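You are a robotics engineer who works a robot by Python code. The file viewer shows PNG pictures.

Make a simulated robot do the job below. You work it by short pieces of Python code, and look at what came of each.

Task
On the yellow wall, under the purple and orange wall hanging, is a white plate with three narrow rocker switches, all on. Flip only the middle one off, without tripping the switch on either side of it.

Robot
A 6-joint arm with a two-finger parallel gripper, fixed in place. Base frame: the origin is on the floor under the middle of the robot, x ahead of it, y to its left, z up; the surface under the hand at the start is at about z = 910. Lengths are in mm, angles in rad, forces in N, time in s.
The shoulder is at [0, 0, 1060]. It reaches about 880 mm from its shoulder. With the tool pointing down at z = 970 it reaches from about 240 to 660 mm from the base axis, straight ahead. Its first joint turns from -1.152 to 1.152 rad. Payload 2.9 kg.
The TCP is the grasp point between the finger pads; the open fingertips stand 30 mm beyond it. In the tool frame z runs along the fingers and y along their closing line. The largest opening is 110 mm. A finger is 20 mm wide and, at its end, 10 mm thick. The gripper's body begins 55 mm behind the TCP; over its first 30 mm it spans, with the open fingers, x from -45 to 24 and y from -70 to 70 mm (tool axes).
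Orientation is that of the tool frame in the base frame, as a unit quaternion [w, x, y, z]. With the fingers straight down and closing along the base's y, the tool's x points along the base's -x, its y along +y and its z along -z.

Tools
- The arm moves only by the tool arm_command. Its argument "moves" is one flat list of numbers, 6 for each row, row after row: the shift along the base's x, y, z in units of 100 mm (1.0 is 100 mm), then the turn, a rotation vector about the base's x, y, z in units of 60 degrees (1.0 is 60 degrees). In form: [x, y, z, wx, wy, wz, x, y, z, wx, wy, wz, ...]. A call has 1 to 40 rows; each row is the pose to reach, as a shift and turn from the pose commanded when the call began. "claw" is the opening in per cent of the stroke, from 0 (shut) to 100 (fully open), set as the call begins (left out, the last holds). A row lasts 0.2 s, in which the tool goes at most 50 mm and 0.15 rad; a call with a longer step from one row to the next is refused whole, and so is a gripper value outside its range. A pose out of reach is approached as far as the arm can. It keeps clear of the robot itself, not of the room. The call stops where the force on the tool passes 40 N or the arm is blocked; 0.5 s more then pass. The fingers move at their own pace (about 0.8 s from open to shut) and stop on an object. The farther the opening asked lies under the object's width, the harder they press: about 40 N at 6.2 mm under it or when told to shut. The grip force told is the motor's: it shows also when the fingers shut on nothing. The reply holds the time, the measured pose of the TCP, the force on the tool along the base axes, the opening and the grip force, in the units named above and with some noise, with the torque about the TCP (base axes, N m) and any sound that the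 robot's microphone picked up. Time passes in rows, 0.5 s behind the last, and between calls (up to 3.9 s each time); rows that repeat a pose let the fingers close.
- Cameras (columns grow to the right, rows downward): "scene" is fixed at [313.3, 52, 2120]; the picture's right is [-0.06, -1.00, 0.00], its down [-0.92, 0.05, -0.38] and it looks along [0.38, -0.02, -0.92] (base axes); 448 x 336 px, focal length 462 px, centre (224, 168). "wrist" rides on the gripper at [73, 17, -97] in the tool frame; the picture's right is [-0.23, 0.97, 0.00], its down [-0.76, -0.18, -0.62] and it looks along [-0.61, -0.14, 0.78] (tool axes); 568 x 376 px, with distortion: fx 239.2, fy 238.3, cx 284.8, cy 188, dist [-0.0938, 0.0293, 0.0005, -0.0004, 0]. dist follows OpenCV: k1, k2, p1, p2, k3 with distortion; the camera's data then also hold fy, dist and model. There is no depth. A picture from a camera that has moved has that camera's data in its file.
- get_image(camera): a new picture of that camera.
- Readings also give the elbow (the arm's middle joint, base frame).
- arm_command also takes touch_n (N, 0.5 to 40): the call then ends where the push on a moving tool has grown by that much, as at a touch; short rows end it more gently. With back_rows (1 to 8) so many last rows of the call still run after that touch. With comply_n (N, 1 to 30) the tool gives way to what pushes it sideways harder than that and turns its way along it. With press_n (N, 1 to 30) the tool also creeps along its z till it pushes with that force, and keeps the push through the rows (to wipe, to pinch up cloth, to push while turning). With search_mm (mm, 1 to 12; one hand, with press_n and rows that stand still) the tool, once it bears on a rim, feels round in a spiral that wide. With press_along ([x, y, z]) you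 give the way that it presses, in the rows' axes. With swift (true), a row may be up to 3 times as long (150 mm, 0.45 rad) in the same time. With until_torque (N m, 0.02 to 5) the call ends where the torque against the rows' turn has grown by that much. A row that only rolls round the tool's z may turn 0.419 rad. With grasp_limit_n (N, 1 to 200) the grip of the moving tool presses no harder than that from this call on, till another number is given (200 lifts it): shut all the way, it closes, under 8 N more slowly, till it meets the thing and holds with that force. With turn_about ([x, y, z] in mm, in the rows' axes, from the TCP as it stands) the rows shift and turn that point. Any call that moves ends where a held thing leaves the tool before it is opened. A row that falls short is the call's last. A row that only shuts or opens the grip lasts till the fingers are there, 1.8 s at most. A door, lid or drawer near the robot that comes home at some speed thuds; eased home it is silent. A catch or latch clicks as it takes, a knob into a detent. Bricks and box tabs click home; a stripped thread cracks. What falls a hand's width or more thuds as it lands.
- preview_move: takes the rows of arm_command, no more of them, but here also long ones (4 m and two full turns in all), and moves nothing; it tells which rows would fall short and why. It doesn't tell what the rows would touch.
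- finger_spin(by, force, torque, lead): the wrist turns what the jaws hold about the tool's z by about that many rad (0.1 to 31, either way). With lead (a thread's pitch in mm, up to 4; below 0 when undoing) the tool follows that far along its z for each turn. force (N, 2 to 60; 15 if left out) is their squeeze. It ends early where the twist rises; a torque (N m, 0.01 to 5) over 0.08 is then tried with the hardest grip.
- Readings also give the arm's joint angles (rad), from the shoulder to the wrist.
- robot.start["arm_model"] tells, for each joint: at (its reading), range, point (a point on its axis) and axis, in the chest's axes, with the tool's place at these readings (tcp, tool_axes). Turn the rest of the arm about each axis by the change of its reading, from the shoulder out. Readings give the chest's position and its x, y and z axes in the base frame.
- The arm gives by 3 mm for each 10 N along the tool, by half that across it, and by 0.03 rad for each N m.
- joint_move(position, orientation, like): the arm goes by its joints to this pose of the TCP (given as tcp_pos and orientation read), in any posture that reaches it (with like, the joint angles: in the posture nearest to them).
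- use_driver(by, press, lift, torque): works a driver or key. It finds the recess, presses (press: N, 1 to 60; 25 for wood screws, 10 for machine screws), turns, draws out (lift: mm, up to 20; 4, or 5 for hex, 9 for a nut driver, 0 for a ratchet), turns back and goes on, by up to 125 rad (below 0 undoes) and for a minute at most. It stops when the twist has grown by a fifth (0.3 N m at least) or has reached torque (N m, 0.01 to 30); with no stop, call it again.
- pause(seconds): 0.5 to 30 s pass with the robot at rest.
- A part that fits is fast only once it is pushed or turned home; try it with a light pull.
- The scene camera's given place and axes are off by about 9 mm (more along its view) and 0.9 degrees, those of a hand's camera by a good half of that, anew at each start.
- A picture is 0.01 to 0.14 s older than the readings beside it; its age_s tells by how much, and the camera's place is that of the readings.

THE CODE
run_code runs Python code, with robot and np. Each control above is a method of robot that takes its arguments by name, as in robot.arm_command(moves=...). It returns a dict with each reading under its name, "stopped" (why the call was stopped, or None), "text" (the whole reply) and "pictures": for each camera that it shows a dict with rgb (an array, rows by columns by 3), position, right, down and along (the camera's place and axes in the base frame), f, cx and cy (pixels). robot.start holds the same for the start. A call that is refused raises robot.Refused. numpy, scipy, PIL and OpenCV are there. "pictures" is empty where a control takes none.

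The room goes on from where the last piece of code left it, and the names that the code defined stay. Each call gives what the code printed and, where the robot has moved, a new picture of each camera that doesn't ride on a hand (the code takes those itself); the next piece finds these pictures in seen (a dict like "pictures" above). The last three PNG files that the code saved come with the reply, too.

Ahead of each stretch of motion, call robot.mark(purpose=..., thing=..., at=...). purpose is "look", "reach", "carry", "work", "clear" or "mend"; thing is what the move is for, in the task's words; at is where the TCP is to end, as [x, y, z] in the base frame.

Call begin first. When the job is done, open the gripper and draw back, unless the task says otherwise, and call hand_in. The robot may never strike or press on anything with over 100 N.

Request:
begin()

```text
The code runs in /workdir/runs/start0.
clock: 0.0
tcp_pos: [368.8, 28.2, 1281.7]
orientation: [0.0, 0.0, 1.0, -0.001]
contact_force: [0.9, -0.4, -0.7]
moment: [0.02, -0.03, 0.01]
grip_width: 110.1
grip_force: 0.0
joint angles: [-0.077, 0.087, 0.0, 1.389, 0.0, 1.663, 0.077]
elbow: [62.5, 4.2, 1423.7]
chest position: [-0.1, -0.2, 1059.6]
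chest axes: [[1.0, 0.0, 0.0], [0.0, 1.0, 0.0], [0.0, 0.0, 1.0]]
at 0 s; pictures: scene
```

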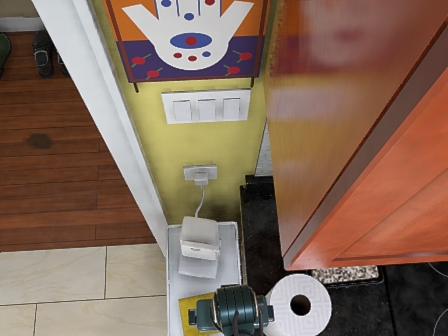

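```python
from PIL import Image
import cv2, json
print({k:v for k,v in robot.start.items() if k not in('pictures',)})
s=robot.get_image(camera='scene'); w=robot.get_image(camera='wrist')
for r in (s,w):
    for n,p in r['pictures'].items():
        print(n,{k:v for k,v in p.items() if k!='rgb'})
S=s['pictures']['scene'];W=w['pictures']['wrist']
Image.fromarray(S['rgb']).resize((1344,1008),Image.LANCZOS).save('s.png')
Image.fromarray(W['rgb']).resize((1136,752),Image.LANCZOS).save('w.png')
Image.fromarray(S['rgb'][70:145,150:270]).resize((1200,750),Image.BICUBIC).save('sc.png')
```

```text
{'stopped': None, 'text': 'clock: 0.0\ntcp_pos: [368.8, 28.2, 1281.7]\norientation: [0.0, 0.0, 1.0, -0.001]\ncontact_force: [0.9, -0.4, -0.7]\nmoment: [0.02, -0.03, 0.01]\ngrip_width: 110.1\ngrip_force: 0.0\njoint angles: [-0.077, 0.087, 0.0, 1.389, 0.0, 1.663, 0.077]\nelbow: [62.5, 4.2, 1423.7]\nchest position: [-0.1, -0.2, 1059.6]\nchest axes: [[1.0, 0.0, 0.0], [0.0, 1.0, 0.0], [0.0, 0.0, 1.0]]', 'clock': 0.0, 'tcp_pos': [368.8, 28.2, 1281.7], 'orientation': [0.0, 0.0, 1.0, -0.001], 'contact_force': [0.9, -0.4, -0.7], 'moment': [0.02, -0.03, 0.01], 'grip_width': 110.1, 'grip_force': 0.0, 'joint angles': [-0.077, 0.087, 0.0, 1.389, 0.0, 1.663, 0.077], 'elbow': [62.5, 4.2, 1423.7], 'chest position': [-0.1, -0.2, 1059.6], 'chest axes': [[1.0, 0.0, 0.0], [0.0, 1.0, 0.0], [0.0, 0.0, 1.0]], 'arm_model': {'at': [-0.07645, 0.08796, 0.0, 1.38911, -0.00087, 1.66382, 0.07714], 'range': [[-1.11701, 1.11701], [-1.46608, 2.05949], [0.0, 0.0], [0.03491, 2.56563], [-1.46608, 1.46608], [-2.00713, 2.00713], [-3.00197, 3.00197]], 'point': [[0.0, 0.0, -119.0], [0.0, 0.0, 0.0], [9.6, 0.7, 109.7], [61.1, 4.7, 363.2], [308.7, 23.7, 415.8], [368.9, 28.3, 421.4], [368.9, 28.3, 355.4]], 'axis': [[0.0, 0.0, -1.0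], [-0.0764, 0.9971, 0.0], [0.0, 0.0, 0.0], [-0.0764, 0.9971, 0.0], [0.0933, 0.0071, -0.9956], [-0.0772, 0.997, -0.0001], [0.0007, 0.0, -1.0]], 'slides': [False, False, False, False, False, False, False], 'tcp': [369.0, 28.3, 220.4], 'tool_axes': [[-1.0, -0.0001, -0.0007], [-0.0001, 1.0, 0.0], [0.0007, 0.0, -1.0]]}}
scene {'position': array([ 313.3,   52. , 2120. ]), 'right': array([-0.0571, -0.9984,  0.    ]), 'down': array([-0.9234,  0.0528, -0.3803]), 'along': array([ 0.3796, -0.0217, -0.9249]), 'f': 461.6, 'cx': 224.0, 'cy': 168.0, 'age_s': 0.031}
wrist {'position': array([ 295.4,   44.5, 1377.4]), 'right': array([ 2.264e-01,  9.741e-01, -3.000e-04]), 'down': array([ 0.7617, -0.1769,  0.6234]), 'along': array([ 0.6072, -0.1414, -0.7819]), 'f': 239.2, 'cx': 284.8, 'cy': 188.0, 'fy': 238.3, 'dist': array([-0.0938,  0.0293,  0.0005, -0.0004,  0.    ]), 'model': 'radial', 'age_s': 0.039}
at 0 s; pictures: s.png, w.png, sc.png
```

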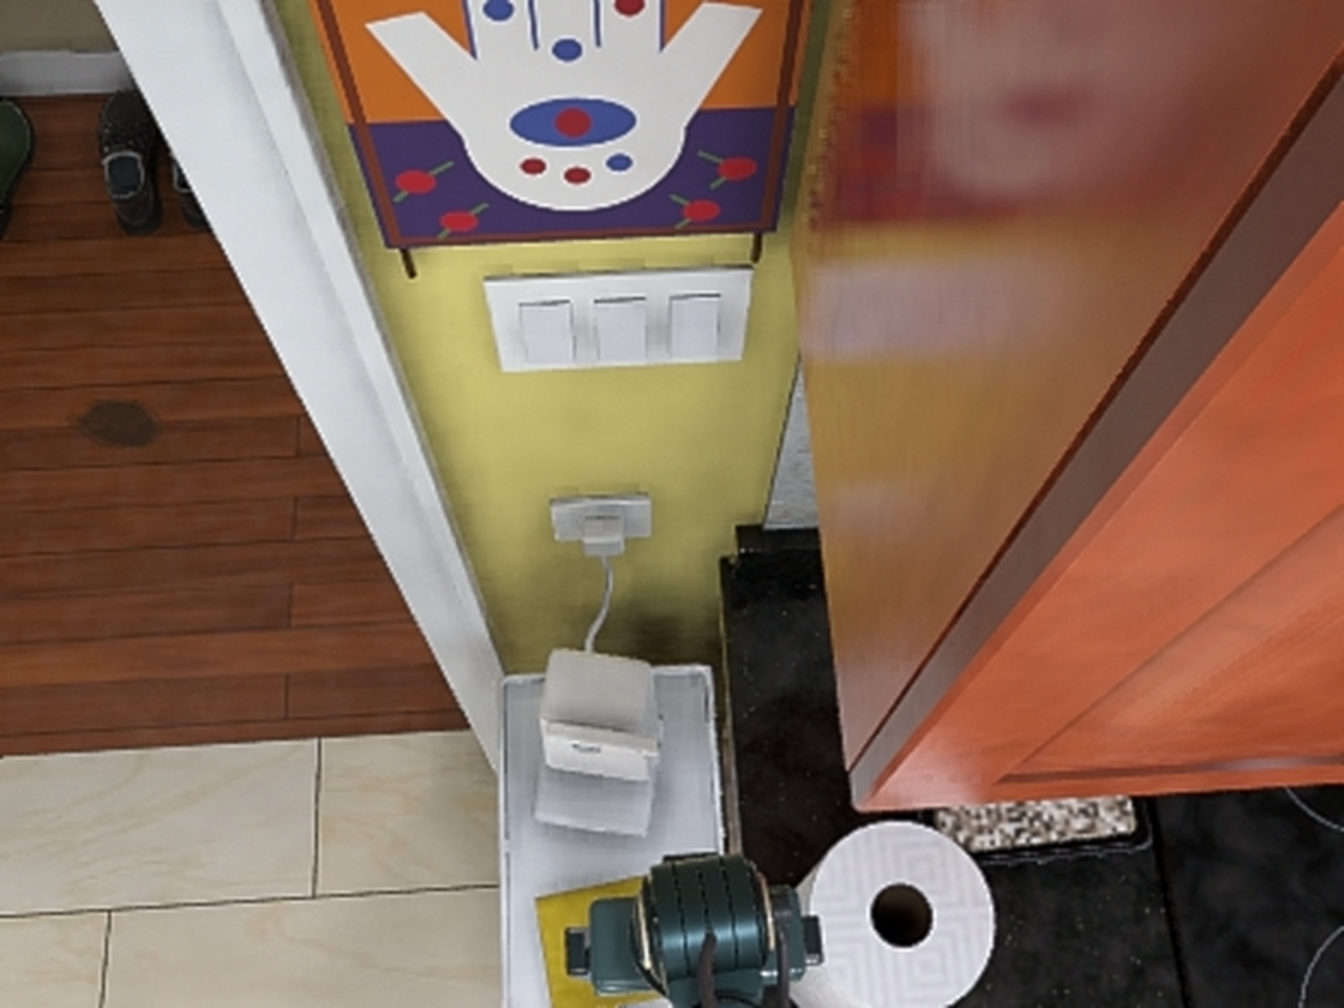

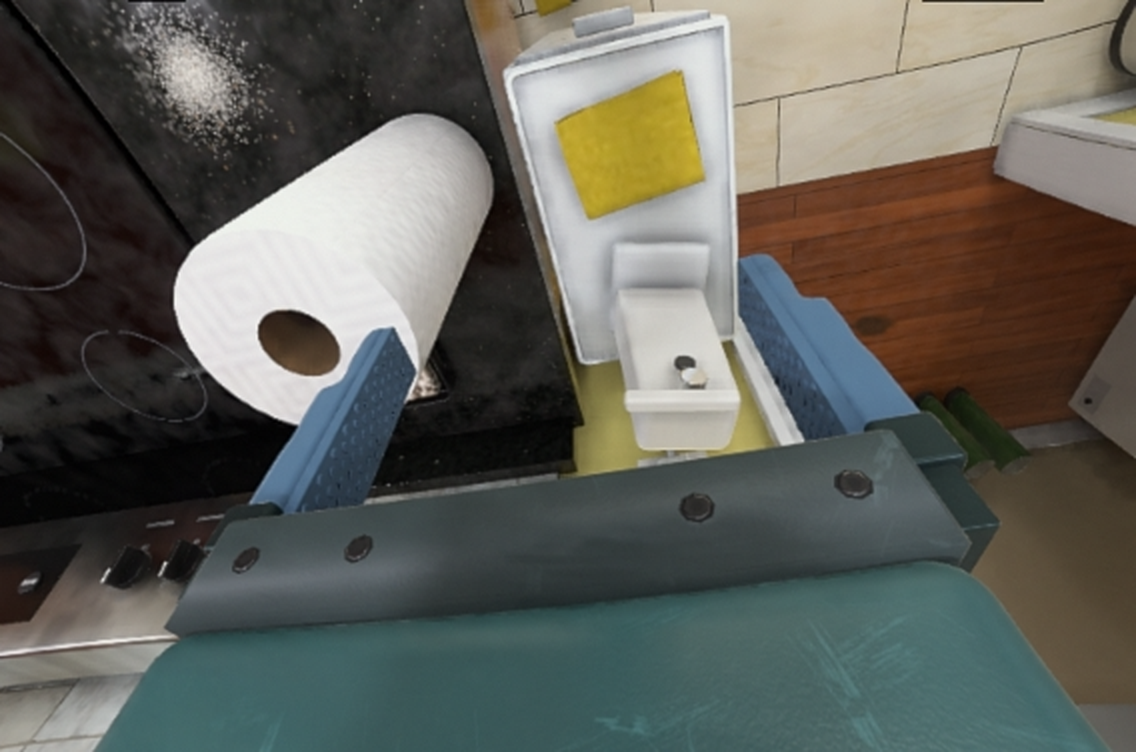

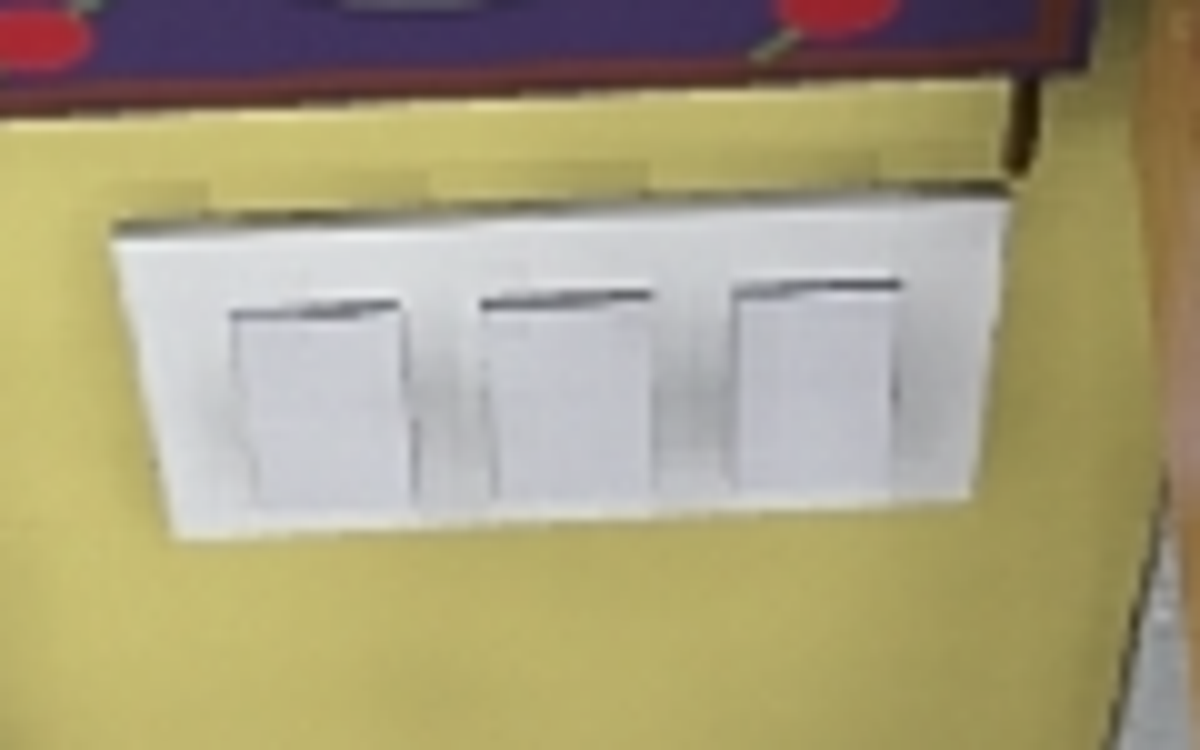

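```python
def ray(P,u,v):
    if 'dist' in P:
        K=np.array([[P['f'],0,P['cx']],[0,P['fy'],P['cy']],[0,0,1]])
        x,y=cv2.undistortPointsIter(np.array([[[u,v]]],float),K,np.array(P['dist']),None,None,(3,100,1e-9))[0,0]
    else: x,y=(u-P['cx'])/P['f'],(v-P['cy'])/P['f']
    d=P['along']+x*P['right']+y*P['down']
    return np.array(P['position'],float),d/np.linalg.norm(d)
def tri(rs):
    A=sum(np.eye(3)-np.outer(d,d) for o,d in rs);b=sum((np.eye(3)-np.outer(d,d))@o for o,d in rs)
    X=np.linalg.solve(A,b)
    return X.round(1),[round(float(np.linalg.norm(np.cross(X-o,d))),1) for o,d in rs]
def proj(P,X):
    d=np.array(X,float)-P['position'];z=d@P['along'];x=d@P['right']/z;y=d@P['down']/z
    if 'dist' in P:
        k1,k2,p1,p2,k3=P['dist'];r=x*x+y*y;k=1+k1*r+k2*r*r
        x,y=x*k+2*p1*x*y+p2*(r+2*x*x),y*k+p1*(r+2*y*y)+2*p2*x*y
    return np.array([P['cx']+P['f']*x,P['cy']+P.get('fy',P['f'])*y])
def onpl(r,ax,val):
    o,d=r;return (o+d*(val-o[ax])/d[ax]).round(1)
for n,a,b in [('tray br',(711,667),(581,363)),('tray bl',(503,678),(738,338)),('roll',(901,915),(299,343)),('counter',(722,558),(583,425)),('splash',(737,527),(575,473)),('cloth',(537,898),(704,180)),('disp top bl',(553,650),(730,446)),('disp top br',(651,661),(640,449))]:
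    print(n,tri([ray(S,a[0]/3,a[1]/3),ray(W,b[0]/2,b[1]/2)]))
for X in (650,700,750):
    print(X,[onpl(ray(S,150+u/10,70+v/10),0,X) for u,v in [(113,238),(1010,195),(972,498),(175,540),(482,305),(652,297),(655,495),(497,502)]])
```

```text
tray br (array([649.2, -12.8, 902.7]), [10.3, 10.3])
tray bl (array([656.4, 179.3, 894.7]), [7.5, 7.5])
roll (array([ 393. , -103.7, 1197.1]), [6.8, 6.8])
counter (array([752. , -31.1, 906.4]), [11.5, 11.5])
splash (array([748.2, -41.7, 992.7]), [12.1, 12.1])
cloth (array([465.8, 156.2, 861.4]), [7.1, 7.1])
disp top bl (array([ 619.3,  118.5, 1096.2]), [7.6, 7.6])
disp top br (array([ 603.9,   42.9, 1098.5]), [8.5, 8.5])
650 [array([ 650. ,  118.3, 1577.2]), array([ 650. ,   -4.2, 1576.9]), array([ 650. ,   -3.1, 1490.1]), array([ 650. ,  119.7, 1489.6]), array([ 650. ,   69.2, 1554.8]), array([ 650. ,   45.2, 1554.6]), array([ 650. ,   45.8, 1496.2]), array([ 650. ,   69.9, 1496.5])]
700 [array([ 700. ,  128.1, 1496.6]), array([ 700. ,  -12.6, 1496.2]), array([ 700. ,  -11.3, 1396.5]), array([ 700. ,  129.8, 1395.9]), array([ 700. ,   71.7, 1470.8]), array([ 700. ,   44.2, 1470.7]), array([ 700. ,   44.8, 1403.6]), array([ 700. ,   72.5, 1404. ])]
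750 [array([ 750. ,  137.9, 1416. ]), array([ 750. ,  -20.9, 1415.6]), array([ 750. ,  -19.4, 1303. ]), array([ 750. ,  139.8, 1302.3]), array([ 750. ,   74.2, 1386.9]), array([ 750. ,   43.2, 1386.7]), array([ 750. ,   43.9, 1311. ]), array([ 750. ,   75.2, 1311.4])]
at 0 s; pictures: none, as the robot has not moved
```

```python
from scipy.spatial.transform import Rotation as R
print('cab back',onpl(ray(S,805/3,350/3),0,755),onpl(ray(S,795/3,250/3),0,755),onpl(ray(S,838/3,5/3),0,755))
for z in (1305,1370,1420):print('cab front',onpl(ray(S,850/3,775/3),2,z),onpl(ray(S,858/3,810/3),2,z))
def ease(n):
    t=np.arange(1,n+1)/n
    return (1-np.cos(np.pi*t))/2
p0=np.array(robot.start['tcp_pos']);q=robot.start['orientation'];R0=R.from_quat([q[1],q[2],q[3],q[0]])
Rt=R.from_matrix(np.array([[0,0,-1],[0,1,0],[1,0,0]]).T)
rv=(Rt*R0.inv()).as_rotvec();print(rv)
p1=np.array([610,59,1337.])
rows=[]
for e in ease(17): rows+=list((p1-p0)*e/100)+list(rv*e/(np.pi/3))
print(robot.preview_move(moves=[float(v) for v in rows])['text'])
```

```text
cab back [ 755.   -62.4 1302.4] [ 755.   -45.5 1425.5] [ 755.   -48.4 1626.7]
cab front [ 469.5  -61.9 1305. ] [ 448.9  -64.4 1305. ]
cab front [ 457.1  -52.8 1370. ] [ 438.1  -55.1 1370. ]
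cab front [ 447.5  -45.9 1420. ] [ 429.8  -48.  1420. ]
[ 0.0015708  -1.57079576  0.0015708 ]
would fall short: row 3, 4, 5, 6, 7, 8, 9, 10, 11, 12, 13, 14, 15, 16, 17 (row 3: the arm can't take that pose from this posture; short by 4.0 mm and 0.017 rad; another posture of the arm reaches the last pose)
at 0 s; pictures: scene
```

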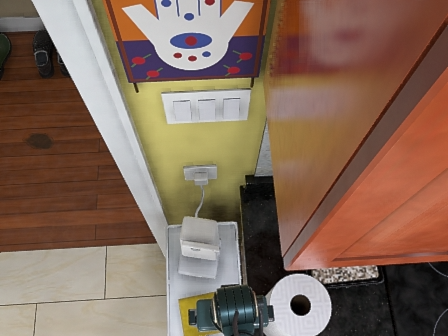

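```python
from scipy.optimize import least_squares
M=robot.start['arm_model'];ch=np.array(robot.start['chest position'])
def fk(qq,allp=False):
    T=np.eye(4);pts=[]
    for i in range(7):
        a=np.array(M['axis'][i]);p=np.array(M['point'][i])
        pts.append(T[:3,:3]@p+T[:3,3]+ch)
        if np.linalg.norm(a)<.5: continue
        Ri=R.from_rotvec(a/np.linalg.norm(a)*(qq[i]-M['at'][i])).as_matrix()
        Ti=np.eye(4);Ti[:3,:3]=Ri;Ti[:3,3]=p-Ri@p;T=T@Ti
    P=T[:3,:3]@np.array(M['tcp'])+T[:3,3]+ch
    Rr=R.from_matrix(T[:3,:3]@np.array(M['tool_axes']).T)
    return (P,Rr,pts) if allp else (P,Rr)
idx=[0,1,3,4,5,6];rg=np.array(M['range'])[idx]
def full(x):
    z=np.zeros(7);z[idx]=x;return z
def ik(P,Rr,q0):
    def f(x):
        p,r=fk(full(x));return np.r_[(p-P),(r*Rr.inv()).as_rotvec()*300]
    s=least_squares(f,np.array(q0)[idx],bounds=(rg[:,0],rg[:,1]));return full(s.x),np.linalg.norm(s.fun)
q0=np.array(M['at'])
for P in ([610,59,1337],[670,59,1337],[730,59,1337]):
    q1,e=ik(np.array(P),Rt,[-.1,0,0,1.6,0,0,0]);print(P,q1.round(3),e)
q1,e=ik(p1,Rt,[-.1,0,0,1.6,0,0,0])
rows=[];Pa,Ra=fk(q0)
for e in ease(18):
    P,Rr,pts=fk(q0+(q1-q0)*e,True);r=(Rr*Ra.inv()).as_rotvec()
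    print(P.round(),r.round(3),pts[3].round(),pts[5].round())
    rows+=list((P-Pa)/100)+list(r/(np.pi/3))
rows=[float(v) for v in rows]
print(robot.preview_move(moves=rows)['text'])
```

```text
[610, 59, 1337] [-0.17   0.221  0.     1.682  0.18  -0.328  0.058] 3.0490770126951453e-13
[670, 59, 1337] [-0.145  0.381  0.     1.451  0.15  -0.258  0.039] 1.1471342596391652e-13
[730, 59, 1337] [-0.126  0.558  0.     1.164  0.127 -0.151  0.019] 3.5752007015201496e-13
[ 372.   29. 1279.] [ 0.001 -0.012 -0.001] [  61.    5. 1423.] [ 369.   28. 1480.]
[ 380.   30. 1276.] [ 0.004 -0.047 -0.002] [  62.    5. 1423.] [ 371.   29. 1477.]
[ 395.   32. 1272.] [ 0.009 -0.104 -0.005] [  64.    5. 1422.] [ 373.   30. 1472.]
[ 413.   34. 1267.] [ 0.014 -0.183 -0.008] [  67.    6. 1422.] [ 377.   32. 1465.]
[ 436.   37. 1263.] [ 0.02  -0.279 -0.012] [  70.    6. 1421.] [ 381.   33. 1456.]
[ 461.   40. 1260.] [ 0.025 -0.391 -0.017] [  73.    7. 1421.] [ 385.   36. 1446.]
[ 488.   42. 1259.] [ 0.028 -0.514 -0.021] [  77.    8. 1420.] [ 389.   38. 1434.]
[ 514.   45. 1262.] [ 0.03  -0.646 -0.025] [  81.    9. 1419.] [ 393.   41. 1422.]
[ 538.   47. 1267.] [ 0.03  -0.783 -0.028] [  85.   10. 1418.] [ 397.   43. 1409.]
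[ 560.   49. 1275.] [ 0.028 -0.919 -0.028] [  89.   12. 1417.] [ 400.   46. 1397.]
[ 577.   50. 1285.] [ 0.024 -1.051 -0.027] [  92.   13. 1416.] [ 403.   49. 1385.]
[ 590.   52. 1296.] [ 0.02  -1.176 -0.024] [  96.   14. 1415.] [ 405.   51. 1373.]
[ 599.   54. 1307.] [ 0.015 -1.288 -0.02 ] [  99.   15. 1414.] [ 406.   54. 1363.]
[ 605.   55. 1317.] [ 0.01  -1.386 -0.015] [ 102.   16. 1413.] [ 407.   55. 1354.]
[ 608.   57. 1325.] [ 0.006 -1.464 -0.009] [ 104.   17. 1412.] [ 408.   57. 1347.]
[ 609.   58. 1332.] [ 0.003 -1.523 -0.004] [ 106.   18. 1412.] [ 409.   58. 1341.]
[ 610.   59. 1336.] [ 1.000e-03 -1.558e+00 -1.000e-03] [ 107.   18. 1412.] [ 409.   59. 1338.]
[ 610.   59. 1337.] [ 0.   -1.57 -0.  ] [ 107.   18. 1411.] [ 409.   59. 1337.]
every row is in reach
at 0 s; pictures: scene
```

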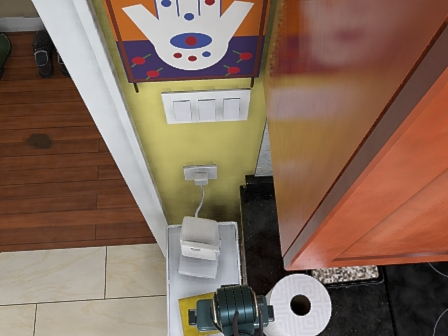

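```python
robot.mark(purpose='reach',thing='middle rocker switch',at=[610,59,1337])
r=robot.arm_command(moves=rows,claw=0);print(r['text'])
w1=robot.get_image(camera='wrist');W1=w1['pictures']['wrist'];print(w1['text'])
print({k:v for k,v in W1.items() if k!='rgb'})
Image.fromarray(W1['rgb']).resize((1704,1128),Image.LANCZOS).save('w.png')
```

```text
clock: 4.0
tcp_pos: [610.6, 59.7, 1337.4]
orientation: [0.705, 0.002, 0.709, 0.001]
contact_force: [0.2, 0.1, 0.1]
moment: [-0.01, 0.01, 0.02]
grip_width: 0.0
grip_force: 31.1
joint angles: [-0.171, 0.222, 0.0, 1.679, 0.182, -0.319, 0.063]
elbow: [104.7, 17.7, 1413.2]
joints allow a turn about the tool's z of: [2.793, -2.967]
chest position: [-0.1, -0.2, 1059.6]
chest axes: [[1.0, 0.0, 0.0], [0.0, 1.0, 0.0], [0.0, 0.0, 1.0]]
taken
{'position': array([ 511.5,   77.3, 1265.6]), 'right': array([0.0032, 0.9729, 0.2313]), 'down': array([-0.6192, -0.1797,  0.7643]), 'along': array([ 0.7851, -0.1457,  0.6019]), 'f': 239.2, 'cx': 284.8, 'cy': 188.0, 'fy': 238.3, 'dist': array([-0.0938,  0.0293,  0.0005, -0.0004,  0.    ]), 'model': 'radial', 'age_s': 0.024}
at 4 s; pictures: scene, w.png
```

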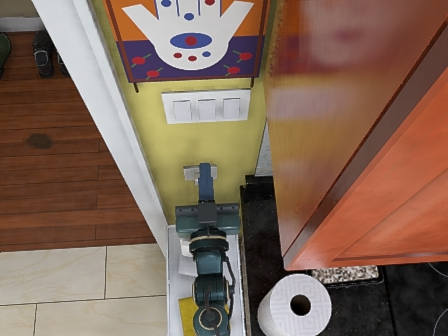

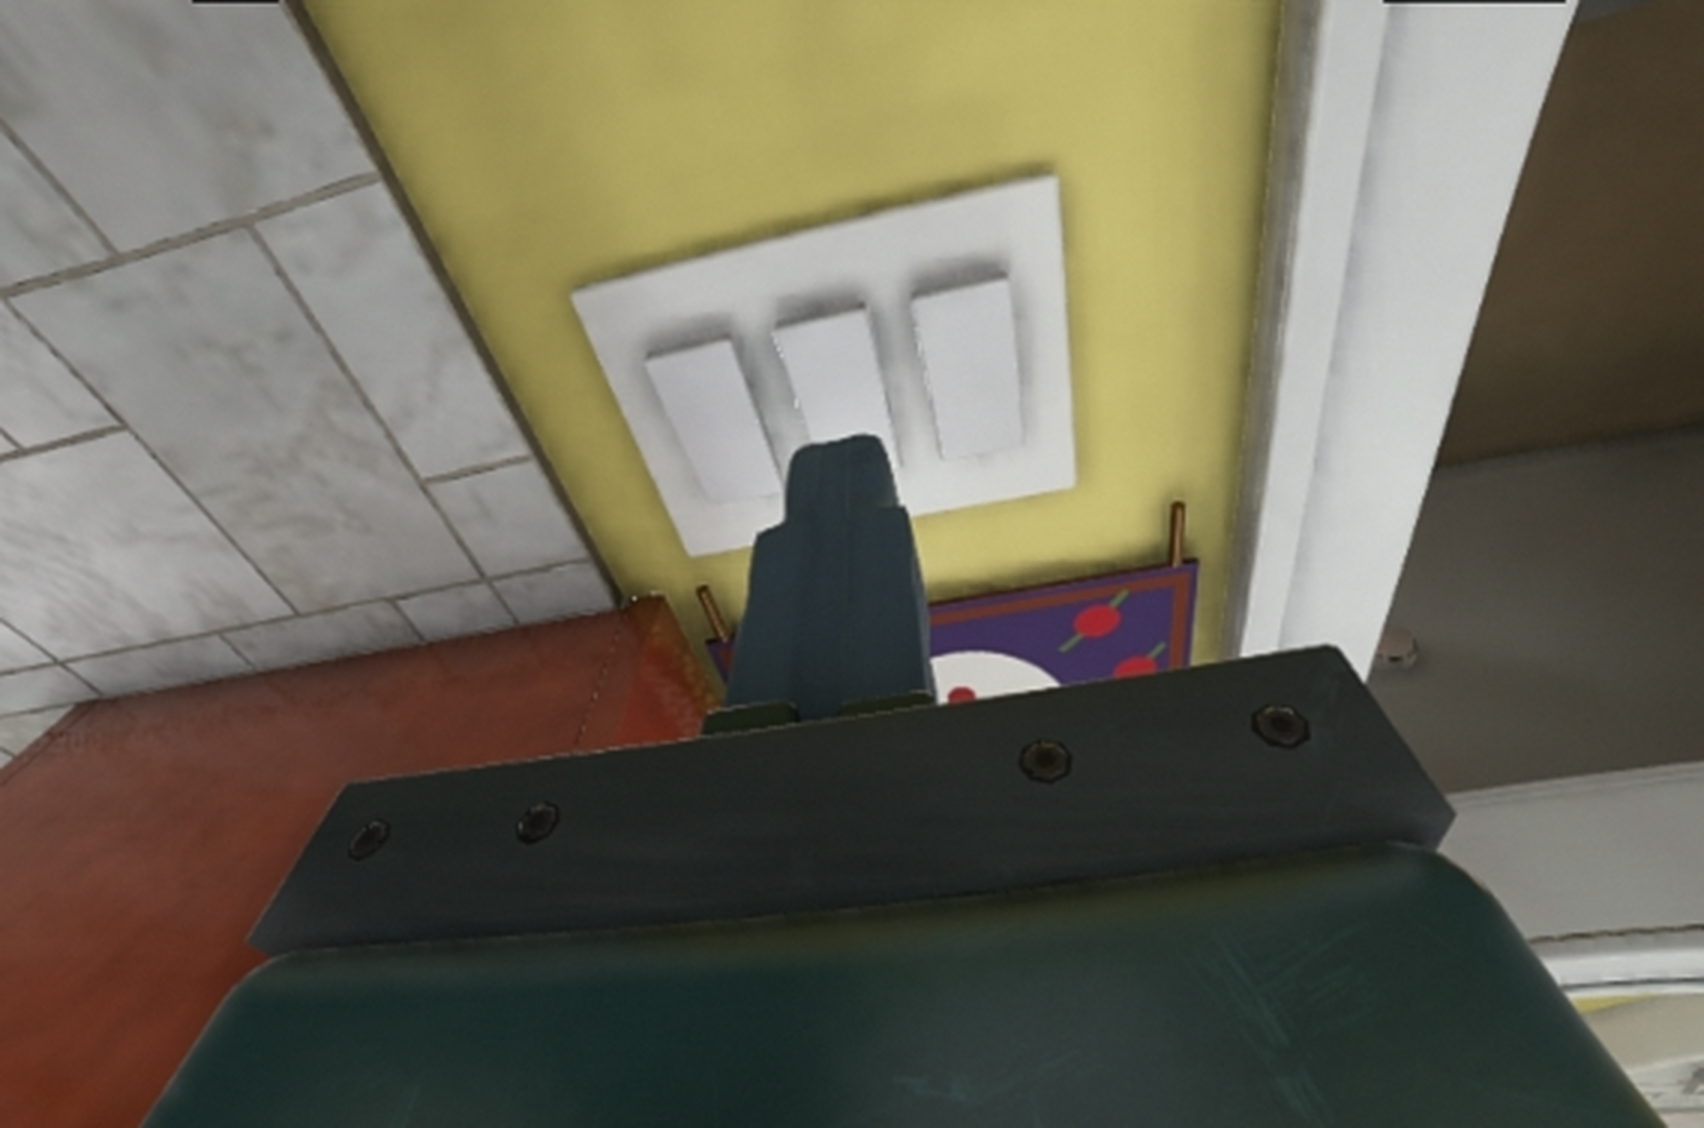

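```python
def avg(cam,n=6):
    ps=[robot.get_image(camera=cam)['pictures'][cam] for _ in range(n)]
    P=dict(ps[-1]);P['rgb']=np.mean([p['rgb'] for p in ps],0).astype(np.uint8);return P
def crop(P,x0,y0,x1,y1,k,name,lo=0,hi=255):
    a=np.clip((P['rgb'][y0:y1,x0:x1].astype(float)-lo)/(hi-lo)*255,0,255).astype(np.uint8)
    Image.fromarray(a).resize(((x1-x0)*k,(y1-y0)*k),Image.BICUBIC).save(name)
S1=seen['scene']
crop(W1,180,45,370,195,8,'wc.png',40,220)
crop(S1,165,150,250,240,10,'sc.png')
pairs={'TL':((113,238),(1075,487)),'TR':((1010,195),(691,557)),'BR':((972,498),(571,294)),'BL':((175,540),(1057,176)),
'mBR':((655,497),(775,330)),'mBL':((497,504),(863,308)),'lTL':((232,320),(1022,447)),'lTR':((400,310),(943,461)),'rTR':((902,290),(709,502))}
for n,(a,b) in pairs.items():
    print(n,tri([ray(S,150+a[0]/10,70+a[1]/10),ray(W1,b[0]/3,b[1]/3)]))
tip=np.array([640.6,59.7,1337.2])
print('tip scene',proj(S1,tip+[0,0,10]),'tip wrist',[(proj(W1,tip+[0,y,-10])*3).round() for y in(-10,0,10)])
```

```text
TL (array([ 744.1,  131. , 1427.3]), [5.6, 5.6])
TR (array([ 743. ,  -24.6, 1423.6]), [4.9, 4.9])
BR (array([ 742.1,  -23.1, 1313.4]), [5.1, 5.1])
BL (array([ 744.4,  132.6, 1315.1]), [6.0, 6.0])
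mBR (array([ 733.7,   38.9, 1338.2]), [5.3, 5.3])
mBL (array([ 734.6,   68.3, 1338.2]), [6.2, 6.2])
lTL (array([ 740.6,  112.5, 1403. ]), [6.0, 6.0])
lTR (array([ 740.7,   83. , 1402.1]), [5.5, 5.5])
rTR (array([ 740. ,   -6.6, 1398.3]), [5.2, 5.2])
tip scene [209.4854135  163.63821337] tip wrist [array([793., 425.]), array([842., 414.]), array([892., 404.])]
at 4 s; pictures: wc.png, sc.png
```

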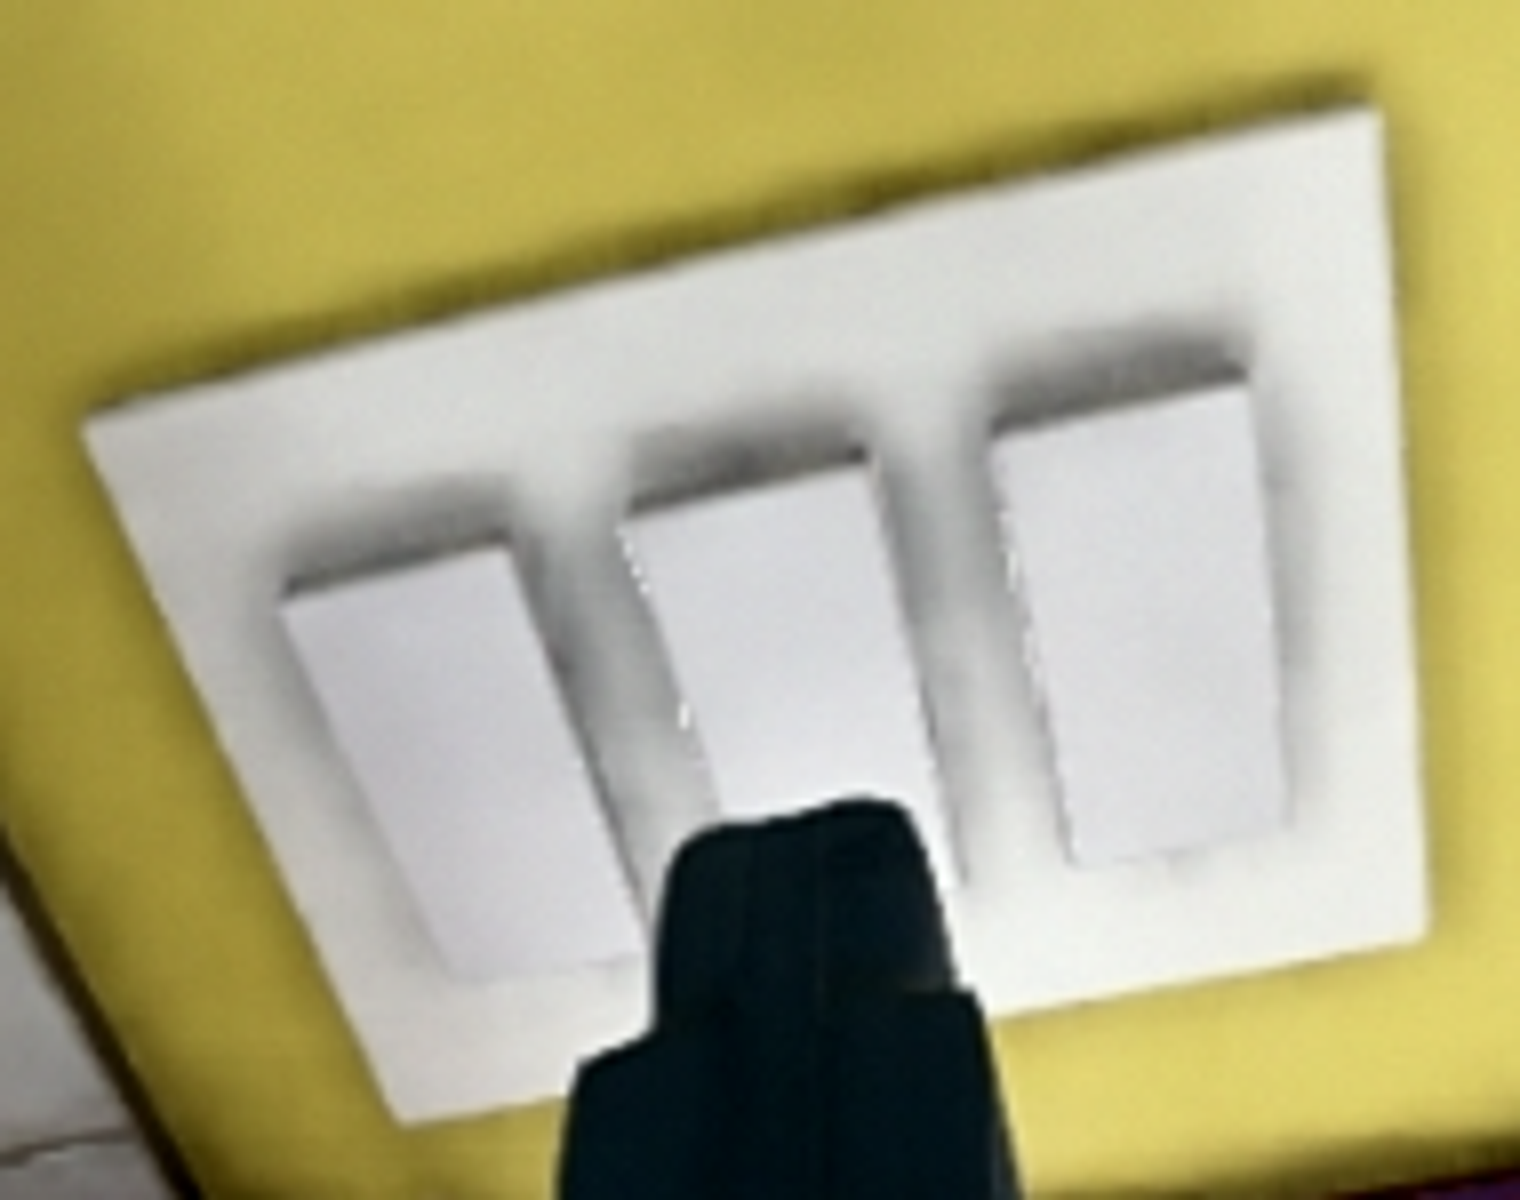

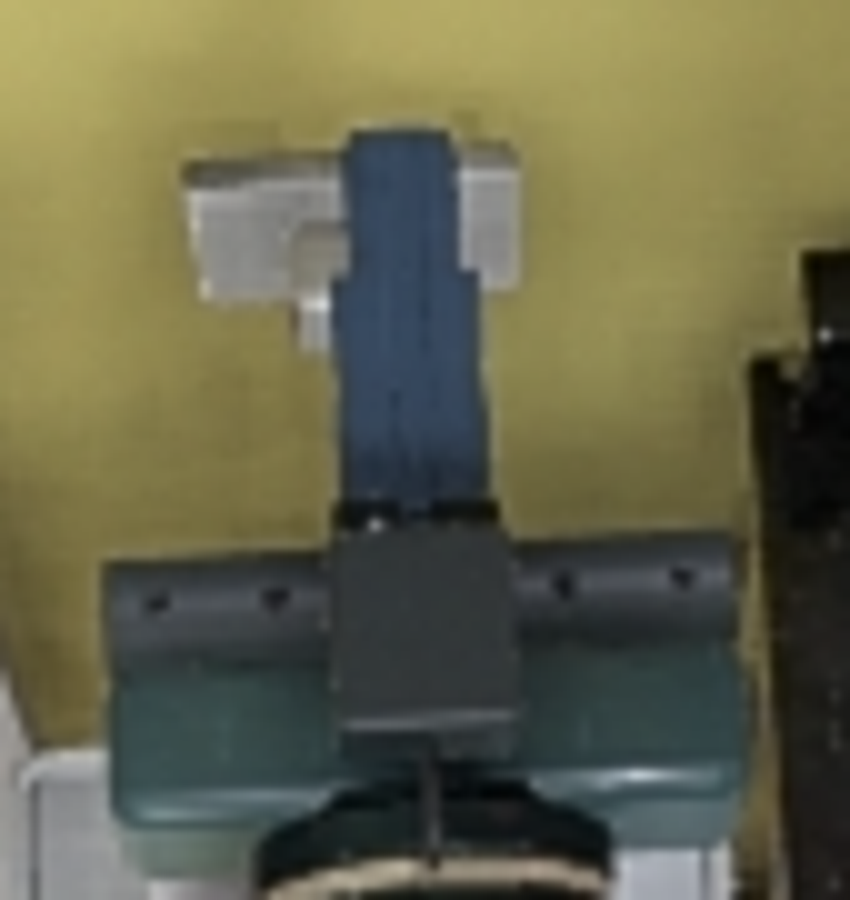

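```python
cmd=np.array([610,59,1337.])
def line(d,n):
    return [float(v) for e in ease(n) for v in list(np.array(d)*e/100)+[0,0,0]]
p2=np.array([680,49,1345.])
robot.mark(purpose='reach',thing='middle rocker switch',at=p2.tolist())
r=robot.arm_command(moves=line(p2-cmd,6));print(r['text']);cmd=p2
W2=avg('wrist');S2=avg('scene')
print({k:v for k,v in W2.items() if k!='rgb'})
Image.fromarray(W2['rgb']).resize((1704,1128),Image.LANCZOS).save('w.png')
crop(S2,150,70,270,170,10,'sc.png')
```

```text
clock: 5.7
tcp_pos: [680.4, 49.6, 1344.5]
orientation: [0.707, 0.001, 0.707, 0.0]
contact_force: [0.6, 0.4, -0.2]
moment: [0.0, 0.01, 0.01]
grip_width: 0.0
grip_force: 30.5
joint angles: [-0.119, 0.403, 0.0, 1.395, 0.124, -0.227, 0.031]
elbow: [171.3, 15.2, 1385.7]
joints allow a turn about the tool's z of: [2.967, -2.967]
chest position: [-0.1, -0.2, 1059.6]
chest axes: [[1.0, 0.0, 0.0], [0.0, 1.0, 0.0], [0.0, 0.0, 1.0]]
{'position': array([ 583.2,   66.5, 1272.7]), 'right': array([0.0025, 0.9734, 0.2287]), 'down': array([-0.6246, -0.1771,  0.7605]), 'along': array([ 0.7809, -0.1447,  0.6076]), 'f': 239.2, 'cx': 284.8, 'cy': 188.0, 'fy': 238.3, 'dist': array([-0.0938,  0.0293,  0.0005, -0.0004,  0.    ]), 'model': 'radial', 'age_s': 0.042}
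at 6 s; pictures: scene, w.png, sc.png
```

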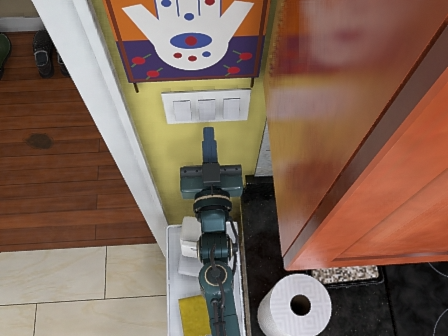

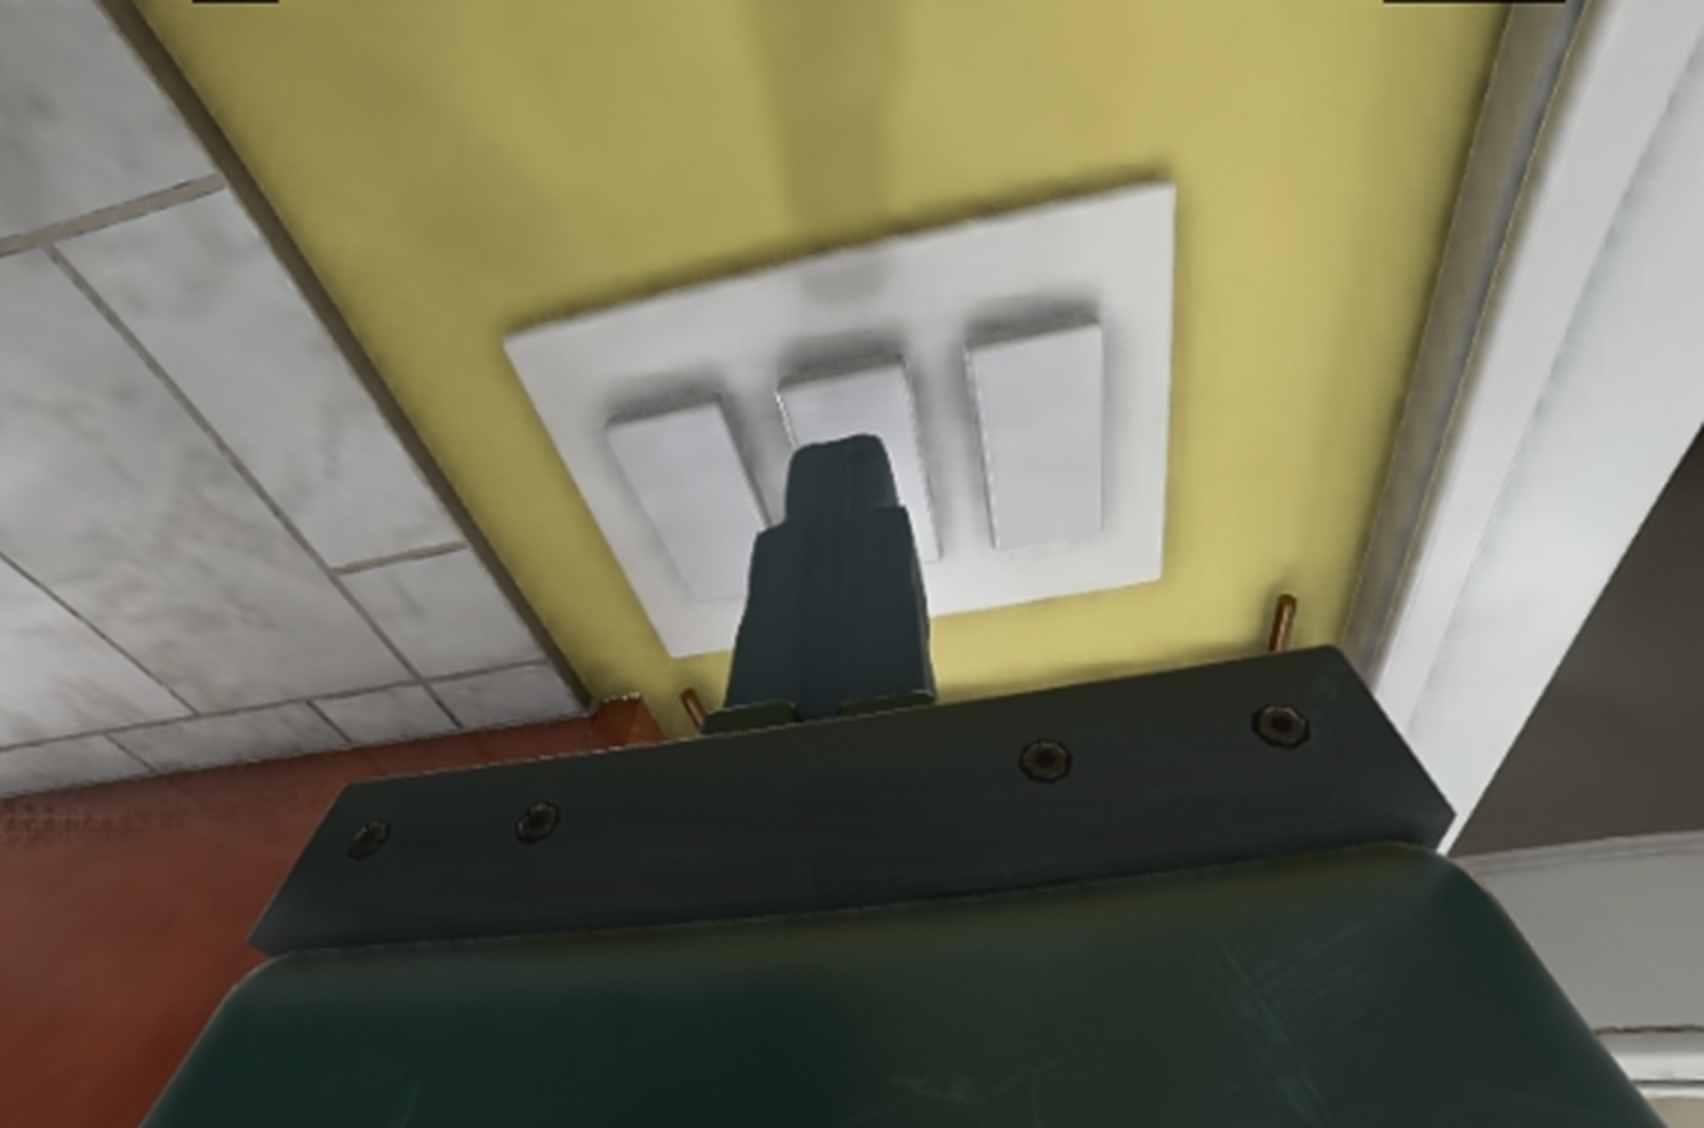

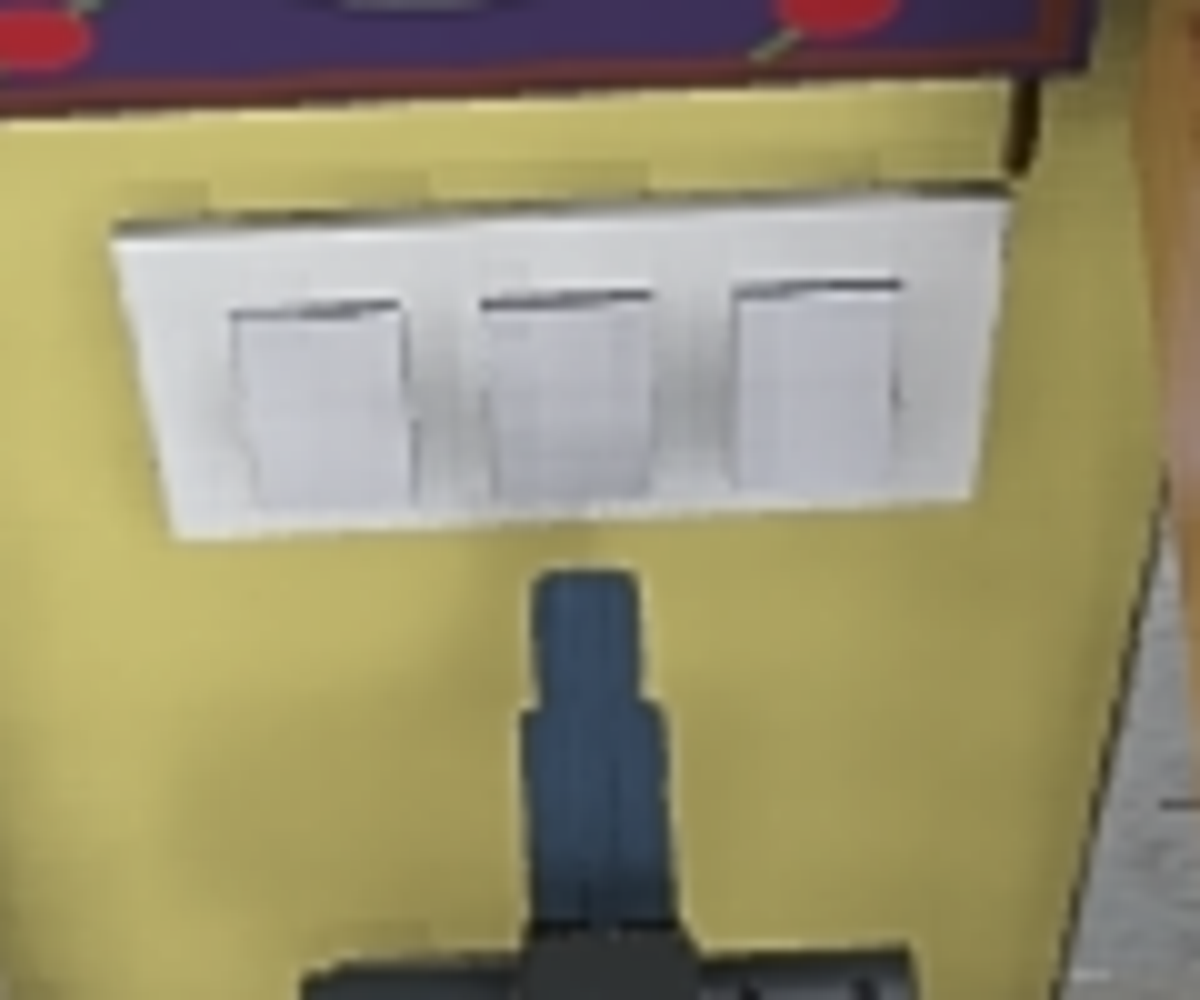

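```python
tip=np.array([710.4,49.6,1344.5])
print('tip scene pred',proj(S2,tip+[0,0,10]),'obs',(150+58.4-.5,70+57-.5))
off=proj(S2,tip+[0,0,10])-np.array((150+58.4,70+57))
pts={'TL':((113,238),(1428,938),(1161,577)),'TR':((1010,195),(402,1127),(673,659)),'BR':((972,498),(82,425),(503,339)),'BL':((175,540),(1381,106),(1175,182)),
'mBR':((655,497),(622,523),(780,391)),'mBL':((497,504),(868,460),(903,362)),'lTL':((232,320),(1286,830),(1101,535)),'lTR':((400,310),(1074,868),(997,549)),'lBL':((258,512),(1249,380),(1101,323)),'rBR':((892,485),(282,602),(607,429)),'rTR':((902,290),(450,980),(697,602))}
for n,(a,b,c) in pts.items():
    r0=ray(S,150+a[0]/10+off[0],70+a[1]/10+off[1]);r1=ray(W1,180+b[0]/8-.5,45+b[1]/8-.5);r2=ray(W2,c[0]/3-.5,c[1]/3-.5)
    print(n,tri([r1,r2]),tri([r0,r1,r2]))
print('tip edge by wrist',onpl(ray(W2,835/3-.5,438/3-.5),0,710.4))
```

```text
tip scene pred [213.10058648 127.31759404] obs (207.9, 126.5)
TL (array([ 755.7,  127.5, 1433.5]), [0.2, 0.2]) (array([ 744.5,  125.9, 1424.7]), [2.9, 1.4, 2.3])
TR (array([ 752.5,  -34.9, 1430.1]), [0.1, 0.1]) (array([ 743.8,  -29.6, 1423. ]), [1.3, 1.4, 0.8])
BR (array([ 756.6,  -35.8, 1315.6]), [0.1, 0.1]) (array([ 743.4,  -28.4, 1312.6]), [0.7, 1.1, 0.5])
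BL (array([ 757.5,  129.2, 1316.9]), [0.1, 0.1]) (array([ 743.7,  126.7, 1313.7]), [2.9, 0.5, 2.4])
mBR (array([ 746.5,   30.3, 1342. ]), [0.4, 0.4]) (array([ 733.9,   33.7, 1337.2]), [1.5, 1.3, 0.6])
mBL (array([ 745.8,   61.7, 1341.1]), [0.2, 0.2]) (array([ 734.5,   63.3, 1336.9]), [2.2, 0.9, 1.5])
lTL (array([ 747.3,  106.9, 1405.3]), [0.0, 0.0]) (array([ 740.7,  107.3, 1400.9]), [3.0, 1.3, 2.0])
lTR (array([ 751.6,   77.2, 1407.2]), [0.2, 0.2]) (array([ 741.1,   78. , 1400. ]), [2.2, 1.3, 1.6])
lBL (array([ 747.5,  108.8, 1342.4]), [0.1, 0.1]) (array([ 735.6,  108.1, 1338. ]), [3.1, 0.9, 2.4])
rBR (array([ 747.5,  -16.2, 1341.8]), [0.2, 0.2]) (array([ 734.4,  -10.4, 1336.9]), [0.1, 0.9, 0.8])
rTR (array([ 744.3,  -13.8, 1400.8]), [0.6, 0.6]) (array([ 740.5,  -11.4, 1398.1]), [1.3, 1.3, 0.1])
tip edge by wrist [ 710.4   46.3 1338.9]
at 6 s; pictures: none, as the robot has not moved
```

```python
robot.mark(purpose='work',thing='middle rocker switch',at=[712,50,1345])
xs=[4,9,14,18,21]+list(np.arange(23,45,2))
rows=[float(v) for x in xs for v in (x/100,min(x/14,1)*0.008,0,0,0,0)]
r=robot.arm_command(moves=rows,touch_n=7);print(r['text'],r['stopped'])
W3=avg('wrist',3);S3=avg('scene',3)
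crop(W3,130,50,440,260,5,'w.png',30,220)
crop(S3,150,70,270,170,10,'sc.png')
```

```text
clock: 8.6
tcp_pos: [710.1, 48.7, 1345.3]
orientation: [0.709, 0.002, 0.706, 0.001]
contact_force: [0.2, 0.5, -0.5]
moment: [0.03, -0.01, 0.01]
grip_width: 0.0
grip_force: 31.1
joint angles: [-0.112, 0.487, 0.0, 1.258, 0.117, -0.178, 0.024]
elbow: [196.6, 22.3, 1372.3]
joints allow a turn about the tool's z of: [2.967, -2.967]
chest position: [-0.1, -0.2, 1059.6]
chest axes: [[1.0, 0.0, 0.0], [0.0, 1.0, 0.0], [0.0, 0.0, 1.0]]
heard: click
stopped in row 12: the force on the tool changed by as much as was asked; the commanded pose now lies on the row's line, as far along as the tool got stopped in row 12: the force on the tool changed by as much as was asked; the commanded pose now lies on the row's line, as far along as the tool got
at 9 s; pictures: scene, w.png, sc.png
```

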